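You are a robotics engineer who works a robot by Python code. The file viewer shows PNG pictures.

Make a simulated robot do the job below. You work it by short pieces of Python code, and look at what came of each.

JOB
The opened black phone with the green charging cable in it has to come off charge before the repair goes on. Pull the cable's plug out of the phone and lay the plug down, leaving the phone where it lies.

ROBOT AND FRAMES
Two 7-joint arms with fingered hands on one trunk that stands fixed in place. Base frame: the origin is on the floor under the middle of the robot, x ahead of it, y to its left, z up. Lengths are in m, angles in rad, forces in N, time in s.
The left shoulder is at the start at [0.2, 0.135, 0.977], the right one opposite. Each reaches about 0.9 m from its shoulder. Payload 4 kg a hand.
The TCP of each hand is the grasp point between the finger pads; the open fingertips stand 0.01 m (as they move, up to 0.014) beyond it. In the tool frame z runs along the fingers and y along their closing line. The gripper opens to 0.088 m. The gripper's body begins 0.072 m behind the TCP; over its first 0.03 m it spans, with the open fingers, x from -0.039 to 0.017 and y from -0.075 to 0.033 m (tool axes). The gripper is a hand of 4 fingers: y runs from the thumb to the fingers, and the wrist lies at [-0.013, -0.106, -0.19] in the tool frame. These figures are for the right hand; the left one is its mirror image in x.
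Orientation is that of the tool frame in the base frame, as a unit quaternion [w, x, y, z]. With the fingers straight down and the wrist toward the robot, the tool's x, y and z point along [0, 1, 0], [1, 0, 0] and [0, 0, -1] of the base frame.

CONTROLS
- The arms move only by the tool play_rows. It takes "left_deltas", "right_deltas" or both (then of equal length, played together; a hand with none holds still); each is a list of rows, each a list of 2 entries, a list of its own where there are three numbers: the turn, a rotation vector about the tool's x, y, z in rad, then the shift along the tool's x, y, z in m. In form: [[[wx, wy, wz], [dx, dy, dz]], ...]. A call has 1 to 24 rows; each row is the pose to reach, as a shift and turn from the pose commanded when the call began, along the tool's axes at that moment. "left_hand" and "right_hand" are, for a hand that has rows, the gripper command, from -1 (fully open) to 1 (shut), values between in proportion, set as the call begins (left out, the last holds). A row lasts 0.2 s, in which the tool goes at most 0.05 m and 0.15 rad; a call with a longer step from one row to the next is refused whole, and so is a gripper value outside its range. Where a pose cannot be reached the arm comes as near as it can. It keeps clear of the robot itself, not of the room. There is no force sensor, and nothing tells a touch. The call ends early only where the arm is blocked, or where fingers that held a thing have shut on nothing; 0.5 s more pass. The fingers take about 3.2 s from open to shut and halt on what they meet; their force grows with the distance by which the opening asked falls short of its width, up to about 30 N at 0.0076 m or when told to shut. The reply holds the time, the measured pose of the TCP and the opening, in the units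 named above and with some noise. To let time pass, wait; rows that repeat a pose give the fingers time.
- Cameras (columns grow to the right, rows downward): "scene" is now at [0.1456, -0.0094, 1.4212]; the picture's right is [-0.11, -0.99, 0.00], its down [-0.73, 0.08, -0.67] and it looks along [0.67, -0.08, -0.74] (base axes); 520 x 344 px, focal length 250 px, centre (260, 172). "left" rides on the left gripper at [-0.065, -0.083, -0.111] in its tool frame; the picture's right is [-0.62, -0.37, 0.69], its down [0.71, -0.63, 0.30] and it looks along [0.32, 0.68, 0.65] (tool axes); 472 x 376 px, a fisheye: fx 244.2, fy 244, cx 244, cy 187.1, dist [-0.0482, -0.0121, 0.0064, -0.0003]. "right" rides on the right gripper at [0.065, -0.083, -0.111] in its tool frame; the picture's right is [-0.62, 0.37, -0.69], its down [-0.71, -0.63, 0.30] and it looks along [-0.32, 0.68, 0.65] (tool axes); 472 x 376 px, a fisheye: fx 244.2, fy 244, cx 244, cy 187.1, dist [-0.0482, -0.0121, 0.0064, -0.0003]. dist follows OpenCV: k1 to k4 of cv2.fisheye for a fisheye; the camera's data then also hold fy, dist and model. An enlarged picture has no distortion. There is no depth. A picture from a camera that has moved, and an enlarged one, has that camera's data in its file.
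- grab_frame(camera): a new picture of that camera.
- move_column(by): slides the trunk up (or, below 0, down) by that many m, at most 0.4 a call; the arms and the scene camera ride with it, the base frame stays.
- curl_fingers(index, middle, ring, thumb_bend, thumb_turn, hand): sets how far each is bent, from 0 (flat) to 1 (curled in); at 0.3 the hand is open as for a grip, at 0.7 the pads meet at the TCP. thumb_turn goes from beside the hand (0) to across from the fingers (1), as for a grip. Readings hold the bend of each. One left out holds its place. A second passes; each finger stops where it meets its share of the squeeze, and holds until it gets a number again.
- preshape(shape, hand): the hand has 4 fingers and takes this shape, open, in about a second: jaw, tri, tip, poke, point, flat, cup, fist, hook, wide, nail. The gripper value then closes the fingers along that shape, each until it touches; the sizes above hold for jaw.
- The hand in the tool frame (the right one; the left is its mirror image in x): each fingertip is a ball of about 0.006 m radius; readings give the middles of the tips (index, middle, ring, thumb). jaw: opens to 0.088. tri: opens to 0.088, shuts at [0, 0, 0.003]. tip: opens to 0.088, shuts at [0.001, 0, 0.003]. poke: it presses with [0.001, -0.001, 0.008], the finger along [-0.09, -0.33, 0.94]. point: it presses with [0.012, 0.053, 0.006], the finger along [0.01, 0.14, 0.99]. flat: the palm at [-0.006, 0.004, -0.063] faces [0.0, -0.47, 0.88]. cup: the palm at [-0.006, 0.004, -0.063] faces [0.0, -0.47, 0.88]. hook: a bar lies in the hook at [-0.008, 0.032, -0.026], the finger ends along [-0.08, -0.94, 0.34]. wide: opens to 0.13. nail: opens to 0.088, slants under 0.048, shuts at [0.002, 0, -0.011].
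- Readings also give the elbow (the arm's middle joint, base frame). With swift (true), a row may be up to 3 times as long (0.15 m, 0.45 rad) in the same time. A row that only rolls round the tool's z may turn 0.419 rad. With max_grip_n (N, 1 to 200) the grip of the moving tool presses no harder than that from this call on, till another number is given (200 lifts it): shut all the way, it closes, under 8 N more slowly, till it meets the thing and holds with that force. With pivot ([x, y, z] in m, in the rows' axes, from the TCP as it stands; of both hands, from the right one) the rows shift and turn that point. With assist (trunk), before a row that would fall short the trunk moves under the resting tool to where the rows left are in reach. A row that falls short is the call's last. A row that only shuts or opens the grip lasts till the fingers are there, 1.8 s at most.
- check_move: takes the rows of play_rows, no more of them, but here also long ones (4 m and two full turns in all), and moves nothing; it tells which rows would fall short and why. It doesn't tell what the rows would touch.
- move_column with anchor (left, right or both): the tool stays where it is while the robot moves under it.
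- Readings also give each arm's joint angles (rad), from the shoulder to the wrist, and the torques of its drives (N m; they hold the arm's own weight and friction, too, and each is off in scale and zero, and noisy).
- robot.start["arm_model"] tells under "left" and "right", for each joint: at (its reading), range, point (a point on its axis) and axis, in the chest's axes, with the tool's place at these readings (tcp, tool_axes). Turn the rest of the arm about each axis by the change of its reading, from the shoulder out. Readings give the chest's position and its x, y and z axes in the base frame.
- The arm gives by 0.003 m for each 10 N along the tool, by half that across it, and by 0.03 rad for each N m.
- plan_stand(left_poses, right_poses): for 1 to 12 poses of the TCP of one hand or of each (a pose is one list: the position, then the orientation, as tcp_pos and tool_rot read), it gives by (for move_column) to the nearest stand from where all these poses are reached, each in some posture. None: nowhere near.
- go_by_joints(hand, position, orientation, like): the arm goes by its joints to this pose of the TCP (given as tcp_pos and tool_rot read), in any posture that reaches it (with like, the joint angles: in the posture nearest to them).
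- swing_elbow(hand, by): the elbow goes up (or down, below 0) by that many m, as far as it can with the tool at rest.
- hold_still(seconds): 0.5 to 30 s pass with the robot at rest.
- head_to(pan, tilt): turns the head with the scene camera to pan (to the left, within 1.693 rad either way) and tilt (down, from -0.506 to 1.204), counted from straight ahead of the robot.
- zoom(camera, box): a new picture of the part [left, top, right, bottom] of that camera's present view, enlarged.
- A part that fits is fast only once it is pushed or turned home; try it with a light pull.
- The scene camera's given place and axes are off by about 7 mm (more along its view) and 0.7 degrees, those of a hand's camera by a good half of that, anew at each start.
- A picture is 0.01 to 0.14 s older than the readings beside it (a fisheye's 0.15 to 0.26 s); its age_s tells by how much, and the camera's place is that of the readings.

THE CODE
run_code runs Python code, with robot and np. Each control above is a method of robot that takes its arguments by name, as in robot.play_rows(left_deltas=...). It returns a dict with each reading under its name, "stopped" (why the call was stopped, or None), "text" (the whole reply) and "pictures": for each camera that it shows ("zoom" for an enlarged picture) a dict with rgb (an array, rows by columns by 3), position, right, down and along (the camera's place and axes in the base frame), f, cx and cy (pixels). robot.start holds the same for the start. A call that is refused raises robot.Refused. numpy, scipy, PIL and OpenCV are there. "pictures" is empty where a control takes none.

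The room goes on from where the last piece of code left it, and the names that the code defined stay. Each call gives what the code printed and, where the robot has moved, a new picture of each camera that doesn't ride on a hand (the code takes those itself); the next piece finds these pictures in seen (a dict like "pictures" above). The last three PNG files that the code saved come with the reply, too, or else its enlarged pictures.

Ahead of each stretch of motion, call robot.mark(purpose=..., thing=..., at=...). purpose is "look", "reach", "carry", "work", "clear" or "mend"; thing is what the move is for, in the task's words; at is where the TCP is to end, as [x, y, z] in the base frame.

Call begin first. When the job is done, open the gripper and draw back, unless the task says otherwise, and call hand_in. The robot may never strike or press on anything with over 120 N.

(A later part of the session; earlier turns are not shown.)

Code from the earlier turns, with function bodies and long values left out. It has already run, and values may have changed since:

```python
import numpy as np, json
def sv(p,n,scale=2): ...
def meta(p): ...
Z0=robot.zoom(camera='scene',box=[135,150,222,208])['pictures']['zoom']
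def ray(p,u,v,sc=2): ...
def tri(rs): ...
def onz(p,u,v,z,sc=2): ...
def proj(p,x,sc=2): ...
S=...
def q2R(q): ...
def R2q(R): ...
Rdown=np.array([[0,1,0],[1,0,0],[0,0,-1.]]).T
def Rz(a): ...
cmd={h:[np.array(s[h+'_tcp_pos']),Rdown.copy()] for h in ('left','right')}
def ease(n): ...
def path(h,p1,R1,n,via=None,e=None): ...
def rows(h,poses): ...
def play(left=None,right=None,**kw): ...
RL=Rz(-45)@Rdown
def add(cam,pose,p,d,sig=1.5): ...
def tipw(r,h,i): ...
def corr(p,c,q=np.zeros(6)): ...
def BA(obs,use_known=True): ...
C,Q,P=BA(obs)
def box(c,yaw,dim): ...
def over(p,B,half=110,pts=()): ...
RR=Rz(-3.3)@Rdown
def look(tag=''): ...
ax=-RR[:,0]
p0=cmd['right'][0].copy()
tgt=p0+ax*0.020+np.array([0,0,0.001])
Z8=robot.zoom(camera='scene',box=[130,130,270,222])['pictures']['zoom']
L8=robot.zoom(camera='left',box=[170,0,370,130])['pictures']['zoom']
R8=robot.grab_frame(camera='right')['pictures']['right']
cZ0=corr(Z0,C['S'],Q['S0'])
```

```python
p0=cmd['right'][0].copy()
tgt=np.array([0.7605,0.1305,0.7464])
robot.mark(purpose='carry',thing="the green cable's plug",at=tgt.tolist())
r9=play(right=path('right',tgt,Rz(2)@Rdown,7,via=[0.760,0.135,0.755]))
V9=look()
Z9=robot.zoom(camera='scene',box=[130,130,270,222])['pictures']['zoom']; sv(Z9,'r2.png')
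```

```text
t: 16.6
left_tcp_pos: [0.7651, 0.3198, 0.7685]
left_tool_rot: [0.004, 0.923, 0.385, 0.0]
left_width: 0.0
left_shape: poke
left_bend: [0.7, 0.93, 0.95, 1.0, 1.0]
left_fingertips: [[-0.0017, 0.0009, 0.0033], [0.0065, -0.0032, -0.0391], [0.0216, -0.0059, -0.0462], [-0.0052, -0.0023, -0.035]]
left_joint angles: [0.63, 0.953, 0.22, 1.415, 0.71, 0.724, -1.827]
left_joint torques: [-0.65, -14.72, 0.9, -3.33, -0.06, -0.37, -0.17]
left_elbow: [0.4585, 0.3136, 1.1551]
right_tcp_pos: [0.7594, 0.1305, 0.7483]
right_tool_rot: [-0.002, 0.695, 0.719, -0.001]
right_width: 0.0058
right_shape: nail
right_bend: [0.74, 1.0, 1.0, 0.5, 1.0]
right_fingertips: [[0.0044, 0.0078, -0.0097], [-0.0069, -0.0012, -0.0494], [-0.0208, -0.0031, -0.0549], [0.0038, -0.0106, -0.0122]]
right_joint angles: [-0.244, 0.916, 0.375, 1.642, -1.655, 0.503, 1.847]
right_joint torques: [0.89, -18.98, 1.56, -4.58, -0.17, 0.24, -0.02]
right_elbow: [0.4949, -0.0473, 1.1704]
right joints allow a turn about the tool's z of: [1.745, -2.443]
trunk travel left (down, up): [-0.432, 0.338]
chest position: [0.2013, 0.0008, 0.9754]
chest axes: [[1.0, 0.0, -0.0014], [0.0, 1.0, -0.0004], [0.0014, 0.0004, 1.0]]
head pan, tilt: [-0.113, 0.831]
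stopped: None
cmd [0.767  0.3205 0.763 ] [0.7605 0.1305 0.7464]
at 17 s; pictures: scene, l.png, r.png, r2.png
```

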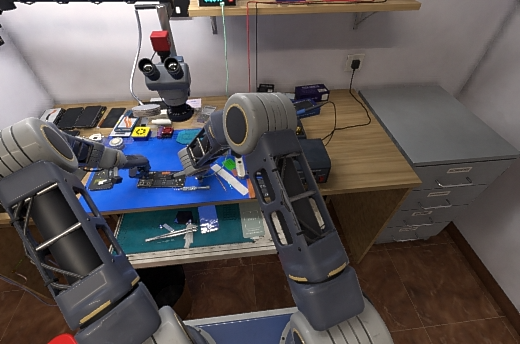

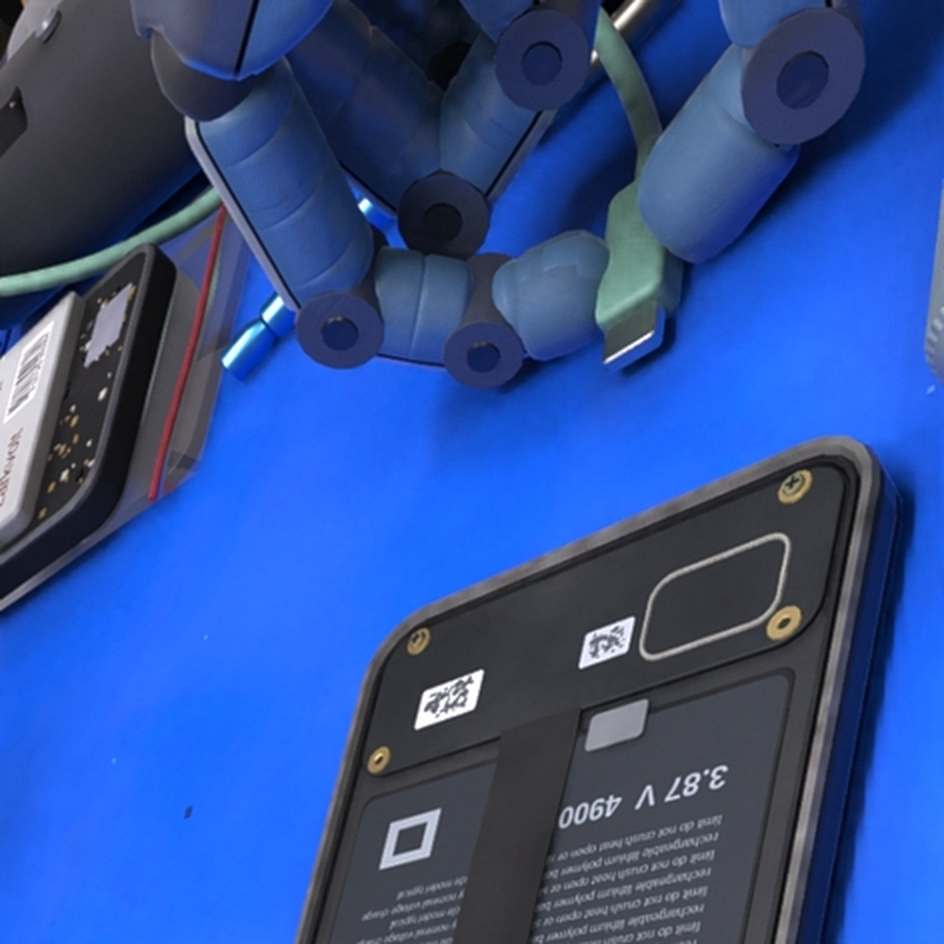

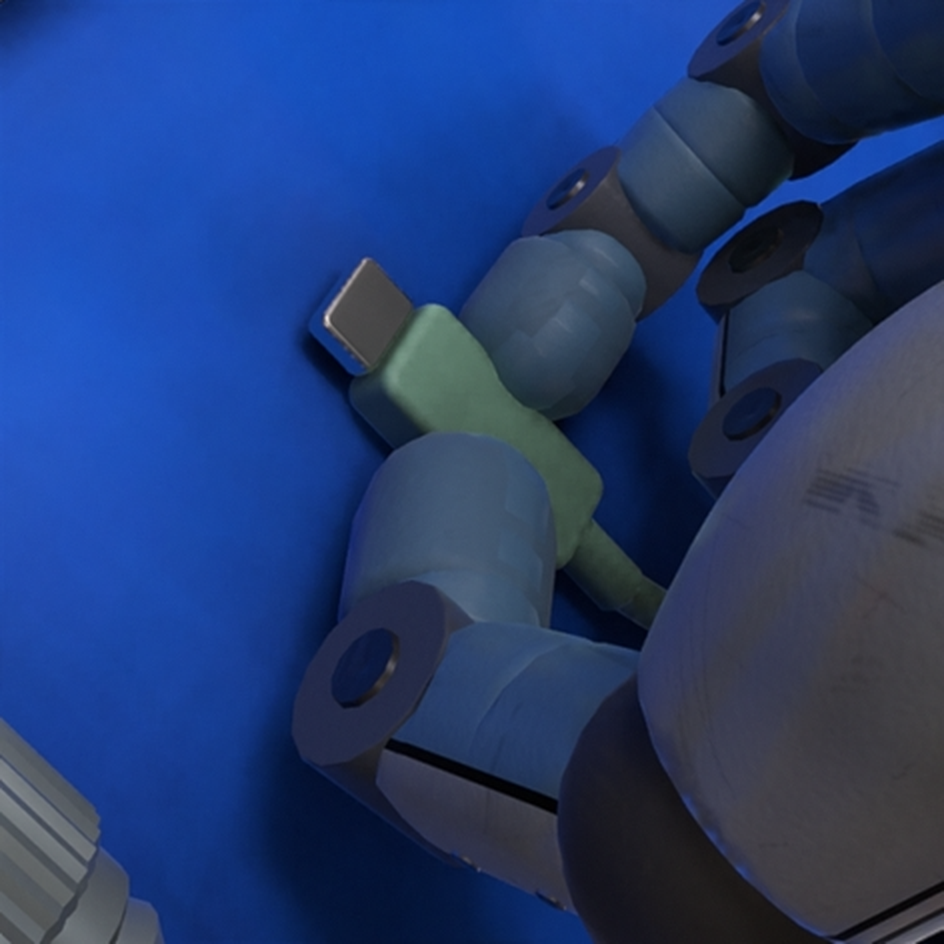

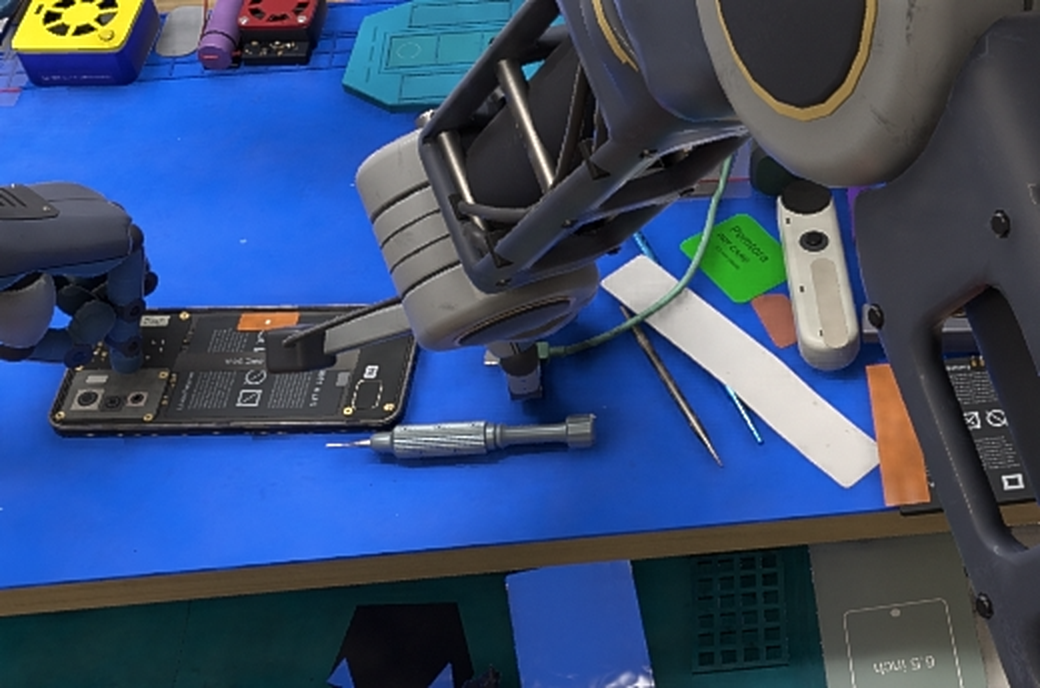

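```python
robot.mark(purpose='clear',thing="the green cable's plug",at=cmd['right'][0].tolist())
r10=play(right=[tuple(cmd['right'])],right_hand=0.45)
V10=look()
Z10=robot.zoom(camera='scene',box=[130,130,270,222])['pictures']['zoom']; sv(Z10,'r2.png')
```

```text
t: 18.1
left_tcp_pos: [0.7656, 0.3197, 0.769]
left_tool_rot: [0.003, 0.923, 0.385, 0.001]
left_width: 0.0
left_shape: poke
left_bend: [0.7, 0.93, 0.95, 1.0, 1.0]
left_fingertips: [[-0.0021, 0.0022, 0.0037], [0.0065, -0.0032, -0.0391], [0.0216, -0.0059, -0.0462], [-0.0052, -0.0023, -0.035]]
left_joint angles: [0.632, 0.953, 0.22, 1.415, 0.71, 0.724, -1.827]
left_joint torques: [-0.37, -14.27, 0.94, -2.28, -0.18, -0.29, -0.19]
left_elbow: [0.4585, 0.3136, 1.1551]
right_tcp_pos: [0.7597, 0.1301, 0.7479]
right_tool_rot: [-0.001, 0.696, 0.718, -0.001]
right_width: 0.027
right_shape: nail
right_bend: [0.7, 0.94, 0.96, 0.5, 1.0]
right_fingertips: [[0.002, 0.0191, -0.0105], [-0.0074, -0.003, -0.0401], [-0.0206, -0.0055, -0.0469], [0.0018, -0.0166, -0.0117]]
right_joint angles: [-0.244, 0.918, 0.375, 1.642, -1.656, 0.503, 1.848]
right_joint torques: [-0.02, -18.87, 2.11, -4.69, -0.17, 0.11, 0.0]
right_elbow: [0.4971, -0.0472, 1.166]
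right joints allow a turn about the tool's z of: [1.745, -2.443]
trunk travel left (down, up): [-0.432, 0.338]
chest position: [0.2014, 0.0008, 0.9754]
chest axes: [[1.0, 0.0, -0.0014], [0.0, 1.0, -0.0004], [0.0014, 0.0004, 1.0]]
head pan, tilt: [-0.113, 0.831]
stopped: None
cmd [0.767  0.3205 0.763 ] [0.7605 0.1305 0.7464]
at 18 s; pictures: scene, l.png, r.png, r2.png
```

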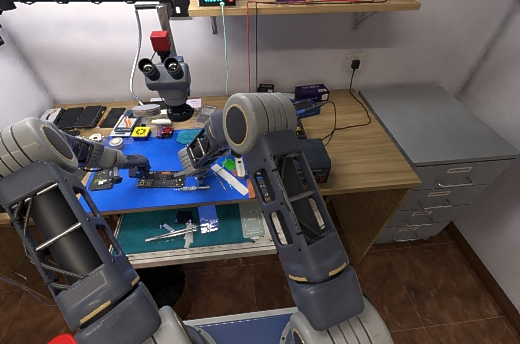

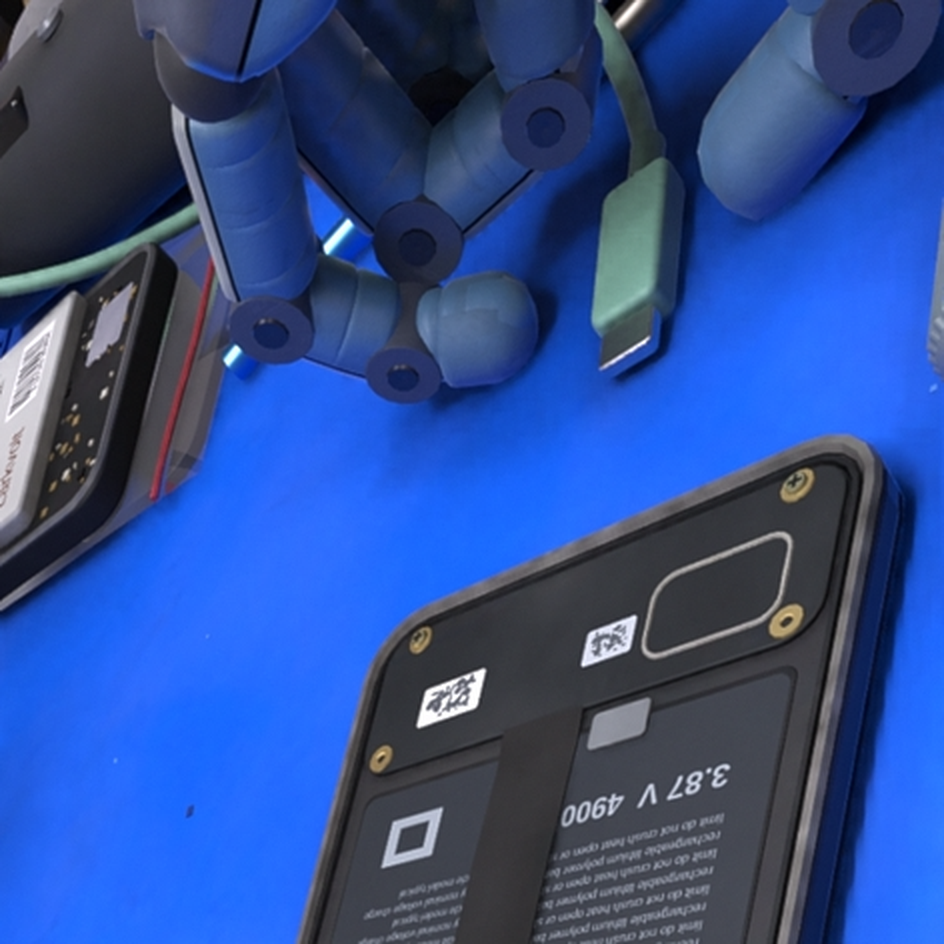

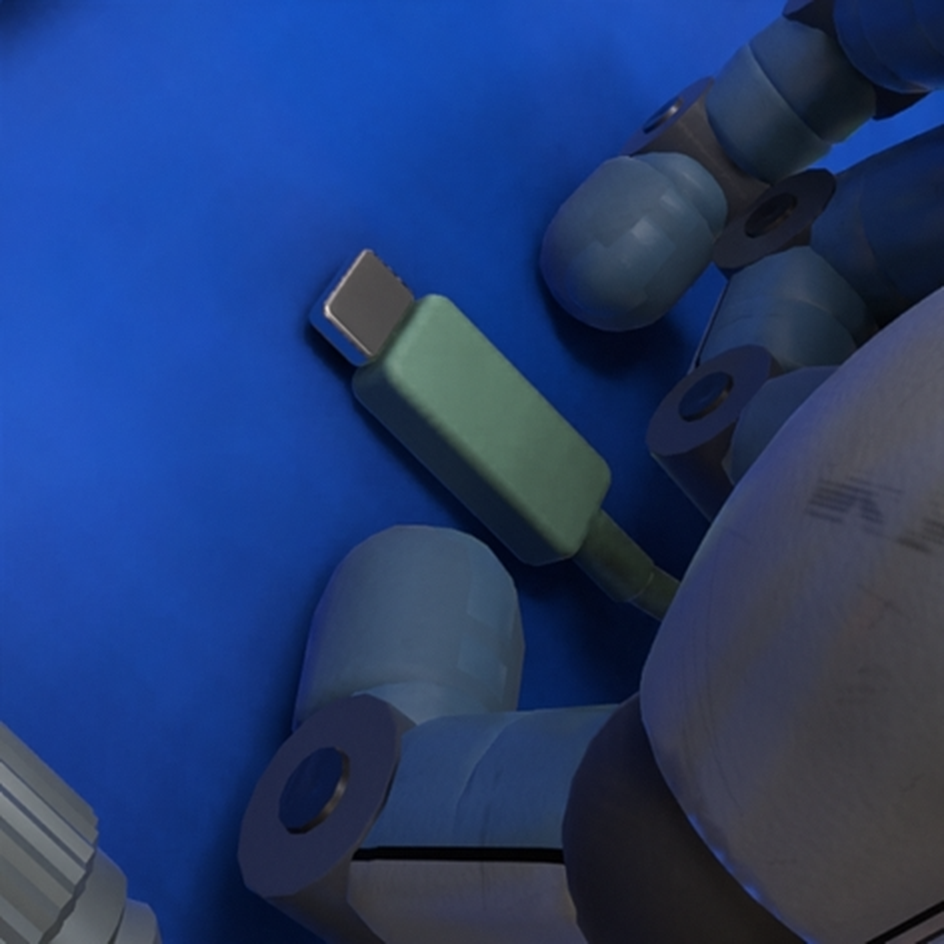

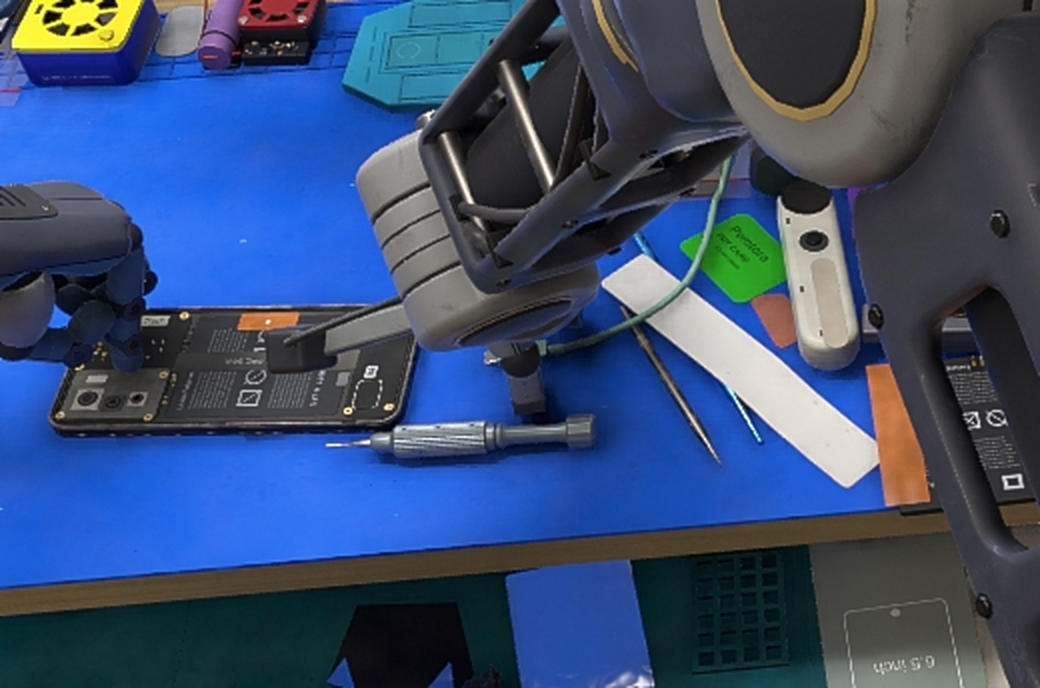

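```python
n=10
pl=path('left',[0.66,0.38,0.91],RL,n,via=[0.767,0.3205,0.87])
pr=path('right',[0.64,0.04,0.91],cmd['right'][1],n,via=[0.7605,0.1305,0.87])
print([max(np.linalg.norm(P_[i+1][0]-P_[i][0]) for i in range(n-1)) for P_ in (pl,pr)])
robot.mark(purpose='clear',thing="the plug and the phone",at=[0.64,0.04,0.91])
r11=play(left=pl,right=pr,right_hand=-1.0)
ZF=robot.zoom(camera='scene',box=[135,150,222,208])['pictures']['zoom']; sv(ZF,'z.png')
ZF2=robot.zoom(camera='scene',box=[60,80,320,252])['pictures']['zoom']; sv(ZF2,'z2.png')
LF=robot.zoom(camera='left',box=[190,0,370,180])['pictures']['zoom']; sv(LF,'l.png')
```

```text
[np.float64(0.030376416304840163), np.float64(0.03556246895498309)]
t: 20.5
left_tcp_pos: [0.6587, 0.3775, 0.911]
left_tool_rot: [0.0, 0.924, 0.382, 0.001]
left_width: 0.0
left_shape: poke
left_bend: [0.71, 0.93, 0.95, 1.0, 1.0]
left_fingertips: [[-0.0012, -0.0002, 0.002], [0.0065, -0.0032, -0.0391], [0.0216, -0.0059, -0.0462], [-0.0052, -0.0023, -0.035]]
left_joint angles: [0.812, 0.586, 0.166, 1.611, 0.677, 0.99, -1.859]
left_joint torques: [-0.26, -15.96, 0.5, -5.75, 0.29, 0.36, -0.01]
left_elbow: [0.3634, 0.2987, 1.255]
right_tcp_pos: [0.637, 0.0388, 0.9118]
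right_tool_rot: [-0.001, 0.695, 0.719, -0.001]
right_width: 0.082
right_shape: nail
right_bend: [0.3, 0.93, 0.95, 0.36, 0.98]
right_fingertips: [[0.001, 0.0498, 0.0021], [-0.0074, -0.003, -0.0401], [-0.0206, -0.0055, -0.0469], [-0.0008, -0.051, 0.0007]]
right_joint angles: [-0.009, 0.284, 0.497, 2.157, -1.288, 0.394, 1.56]
right_joint torques: [0.41, -10.47, 1.09, -5.56, -0.09, 0.07, -0.03]
right_elbow: [0.3322, -0.1143, 1.3138]
left joints allow a turn about the tool's z of: [2.094, -1.745]
right joints allow a turn about the tool's z of: [3.316, -4.014]
trunk travel left (down, up): [-0.432, 0.338]
chest position: [0.2015, 0.0005, 0.9764]
chest axes: [[1.0, 0.0, -0.0014], [0.0, 1.0, -0.0004], [0.0014, 0.0004, 1.0]]
head pan, tilt: [-0.113, 0.831]
stopped: None
cmd [0.66 0.38 0.91] [0.64 0.04 0.91]
at 22 s; pictures: scene, z.png, z2.png, l.png
```

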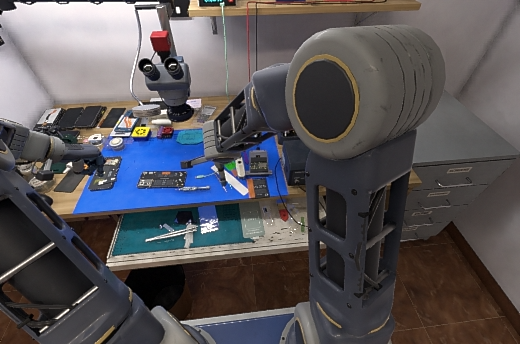

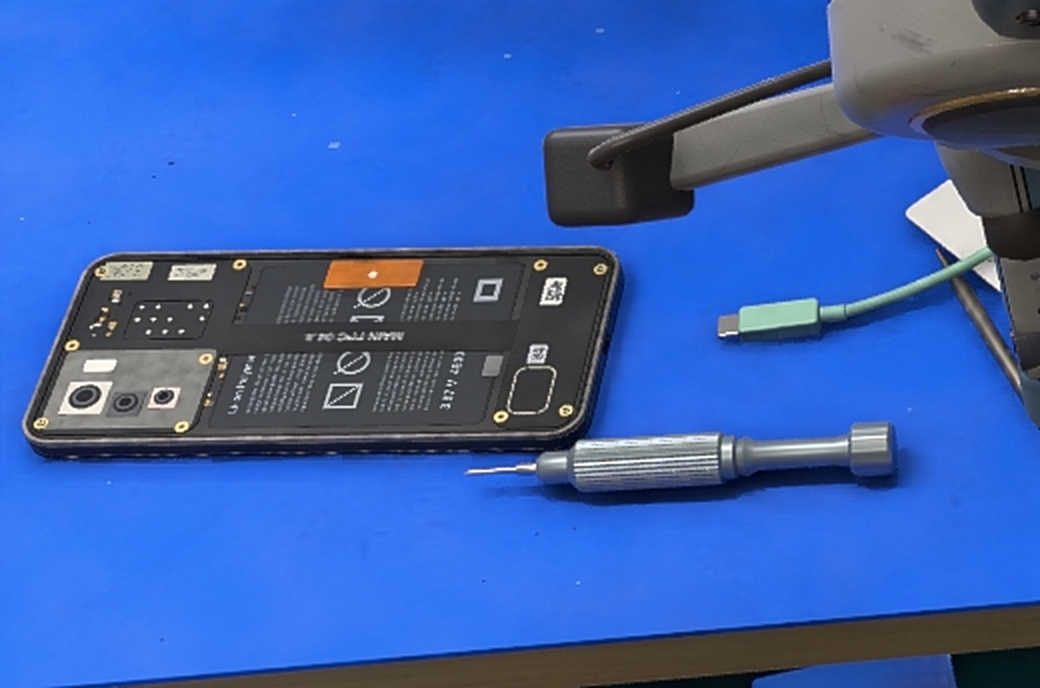

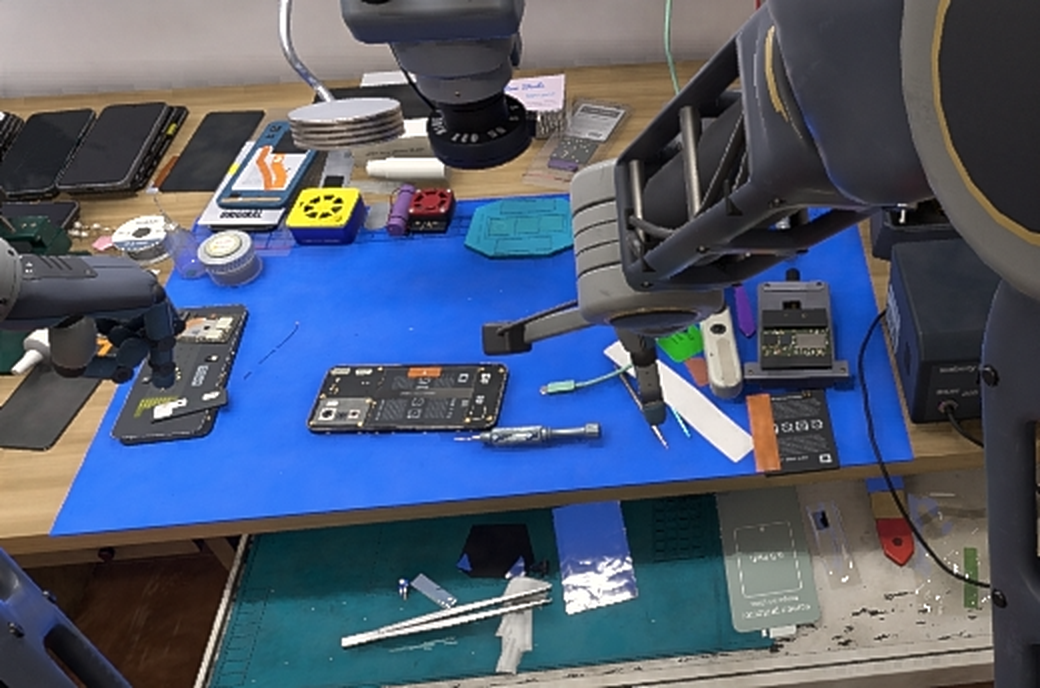

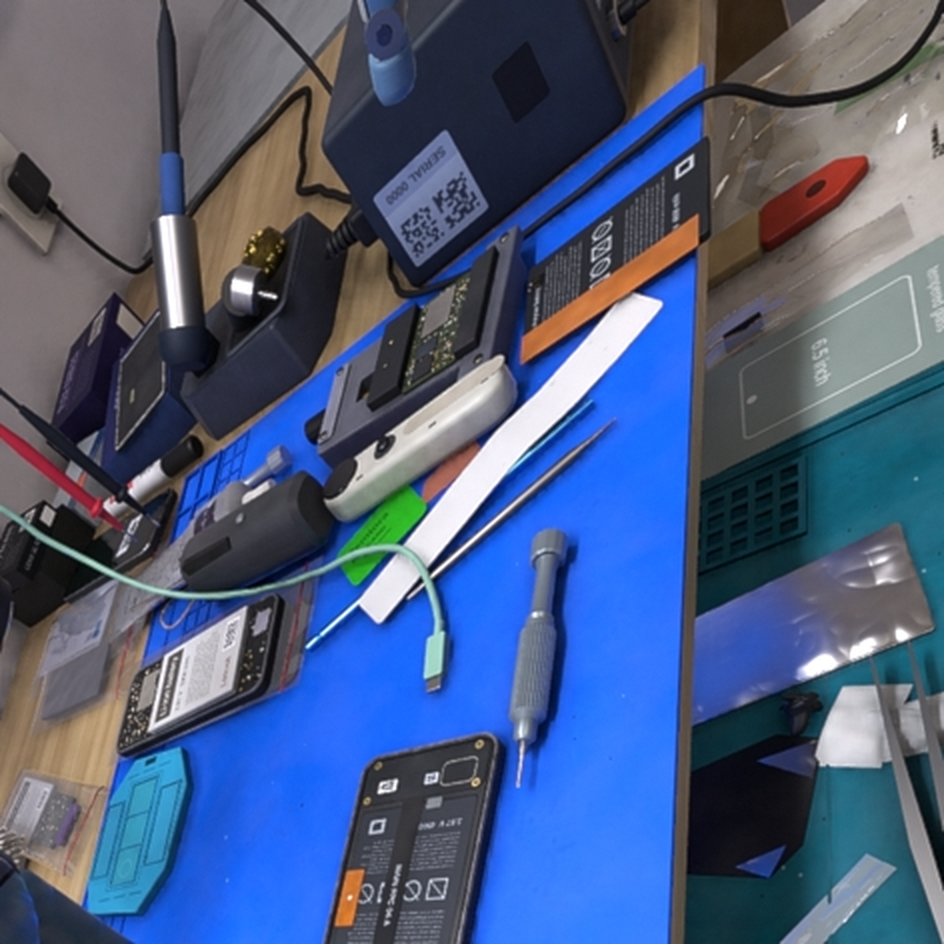

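```python
robot.mark(purpose='clear',thing="the phone",at=cmd['left'][0].tolist())
r12=robot.preshape(shape='jaw',hand='left'); print(r12['left_width'],r12['right_width'])
ZG=robot.zoom(camera='scene',box=[135,150,222,208])['pictures']['zoom']; sv(ZG,'z.png')
ZH=robot.zoom(camera='scene',box=[170,0,280,72])['pictures']['zoom']; sv(ZH,'z2.png')
cF=corr(ZF,C['S'],Q['S0'])
for k,uv in dict(A=(566,410),B=(600,269),C=(41,424)).items(): print(k,onz(cF,*uv,0.7623)-onz(cZ0,*S[k],0.7623))
print('gap',np.linalg.norm(onz(cF,719,325,0.760)-onz(cF,608,345,0.7623)))
print('strip',onz(cF,906,213,0.757)-onz(cZ0,895,225,0.757))
```

```text
0.0808 0.082
A [-0.0038  0.      0.    ]
B [-0.0039 -0.0014  0.    ]
C [ 0.0004 -0.0002  0.    ]
gap 0.0323120194967373
strip [ 0.0049 -0.0031  0.    ]
at 23 s; pictures: scene, z.png, z2.png
```

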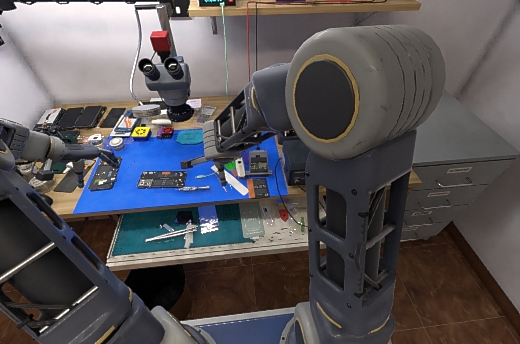

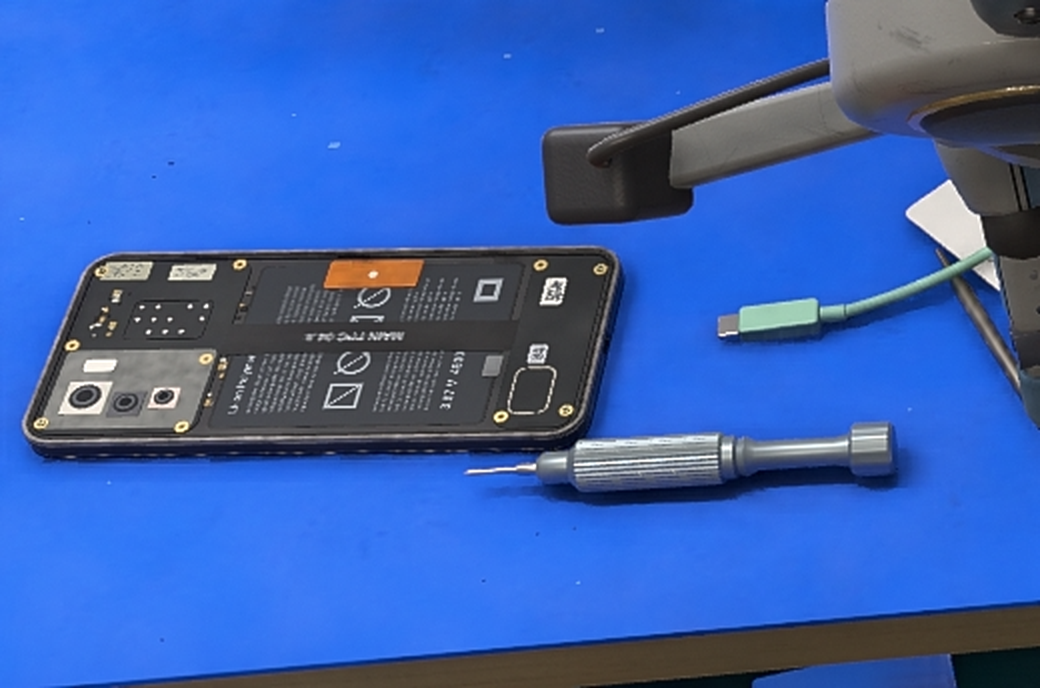

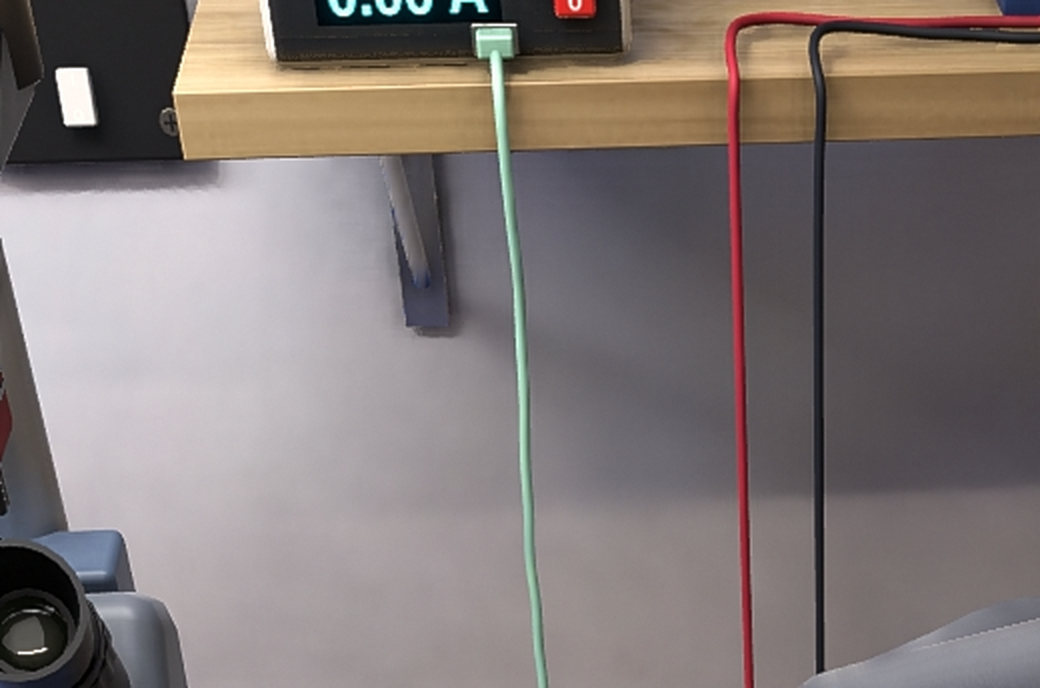

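Request:
hand_in()

```text
Handed in.
```

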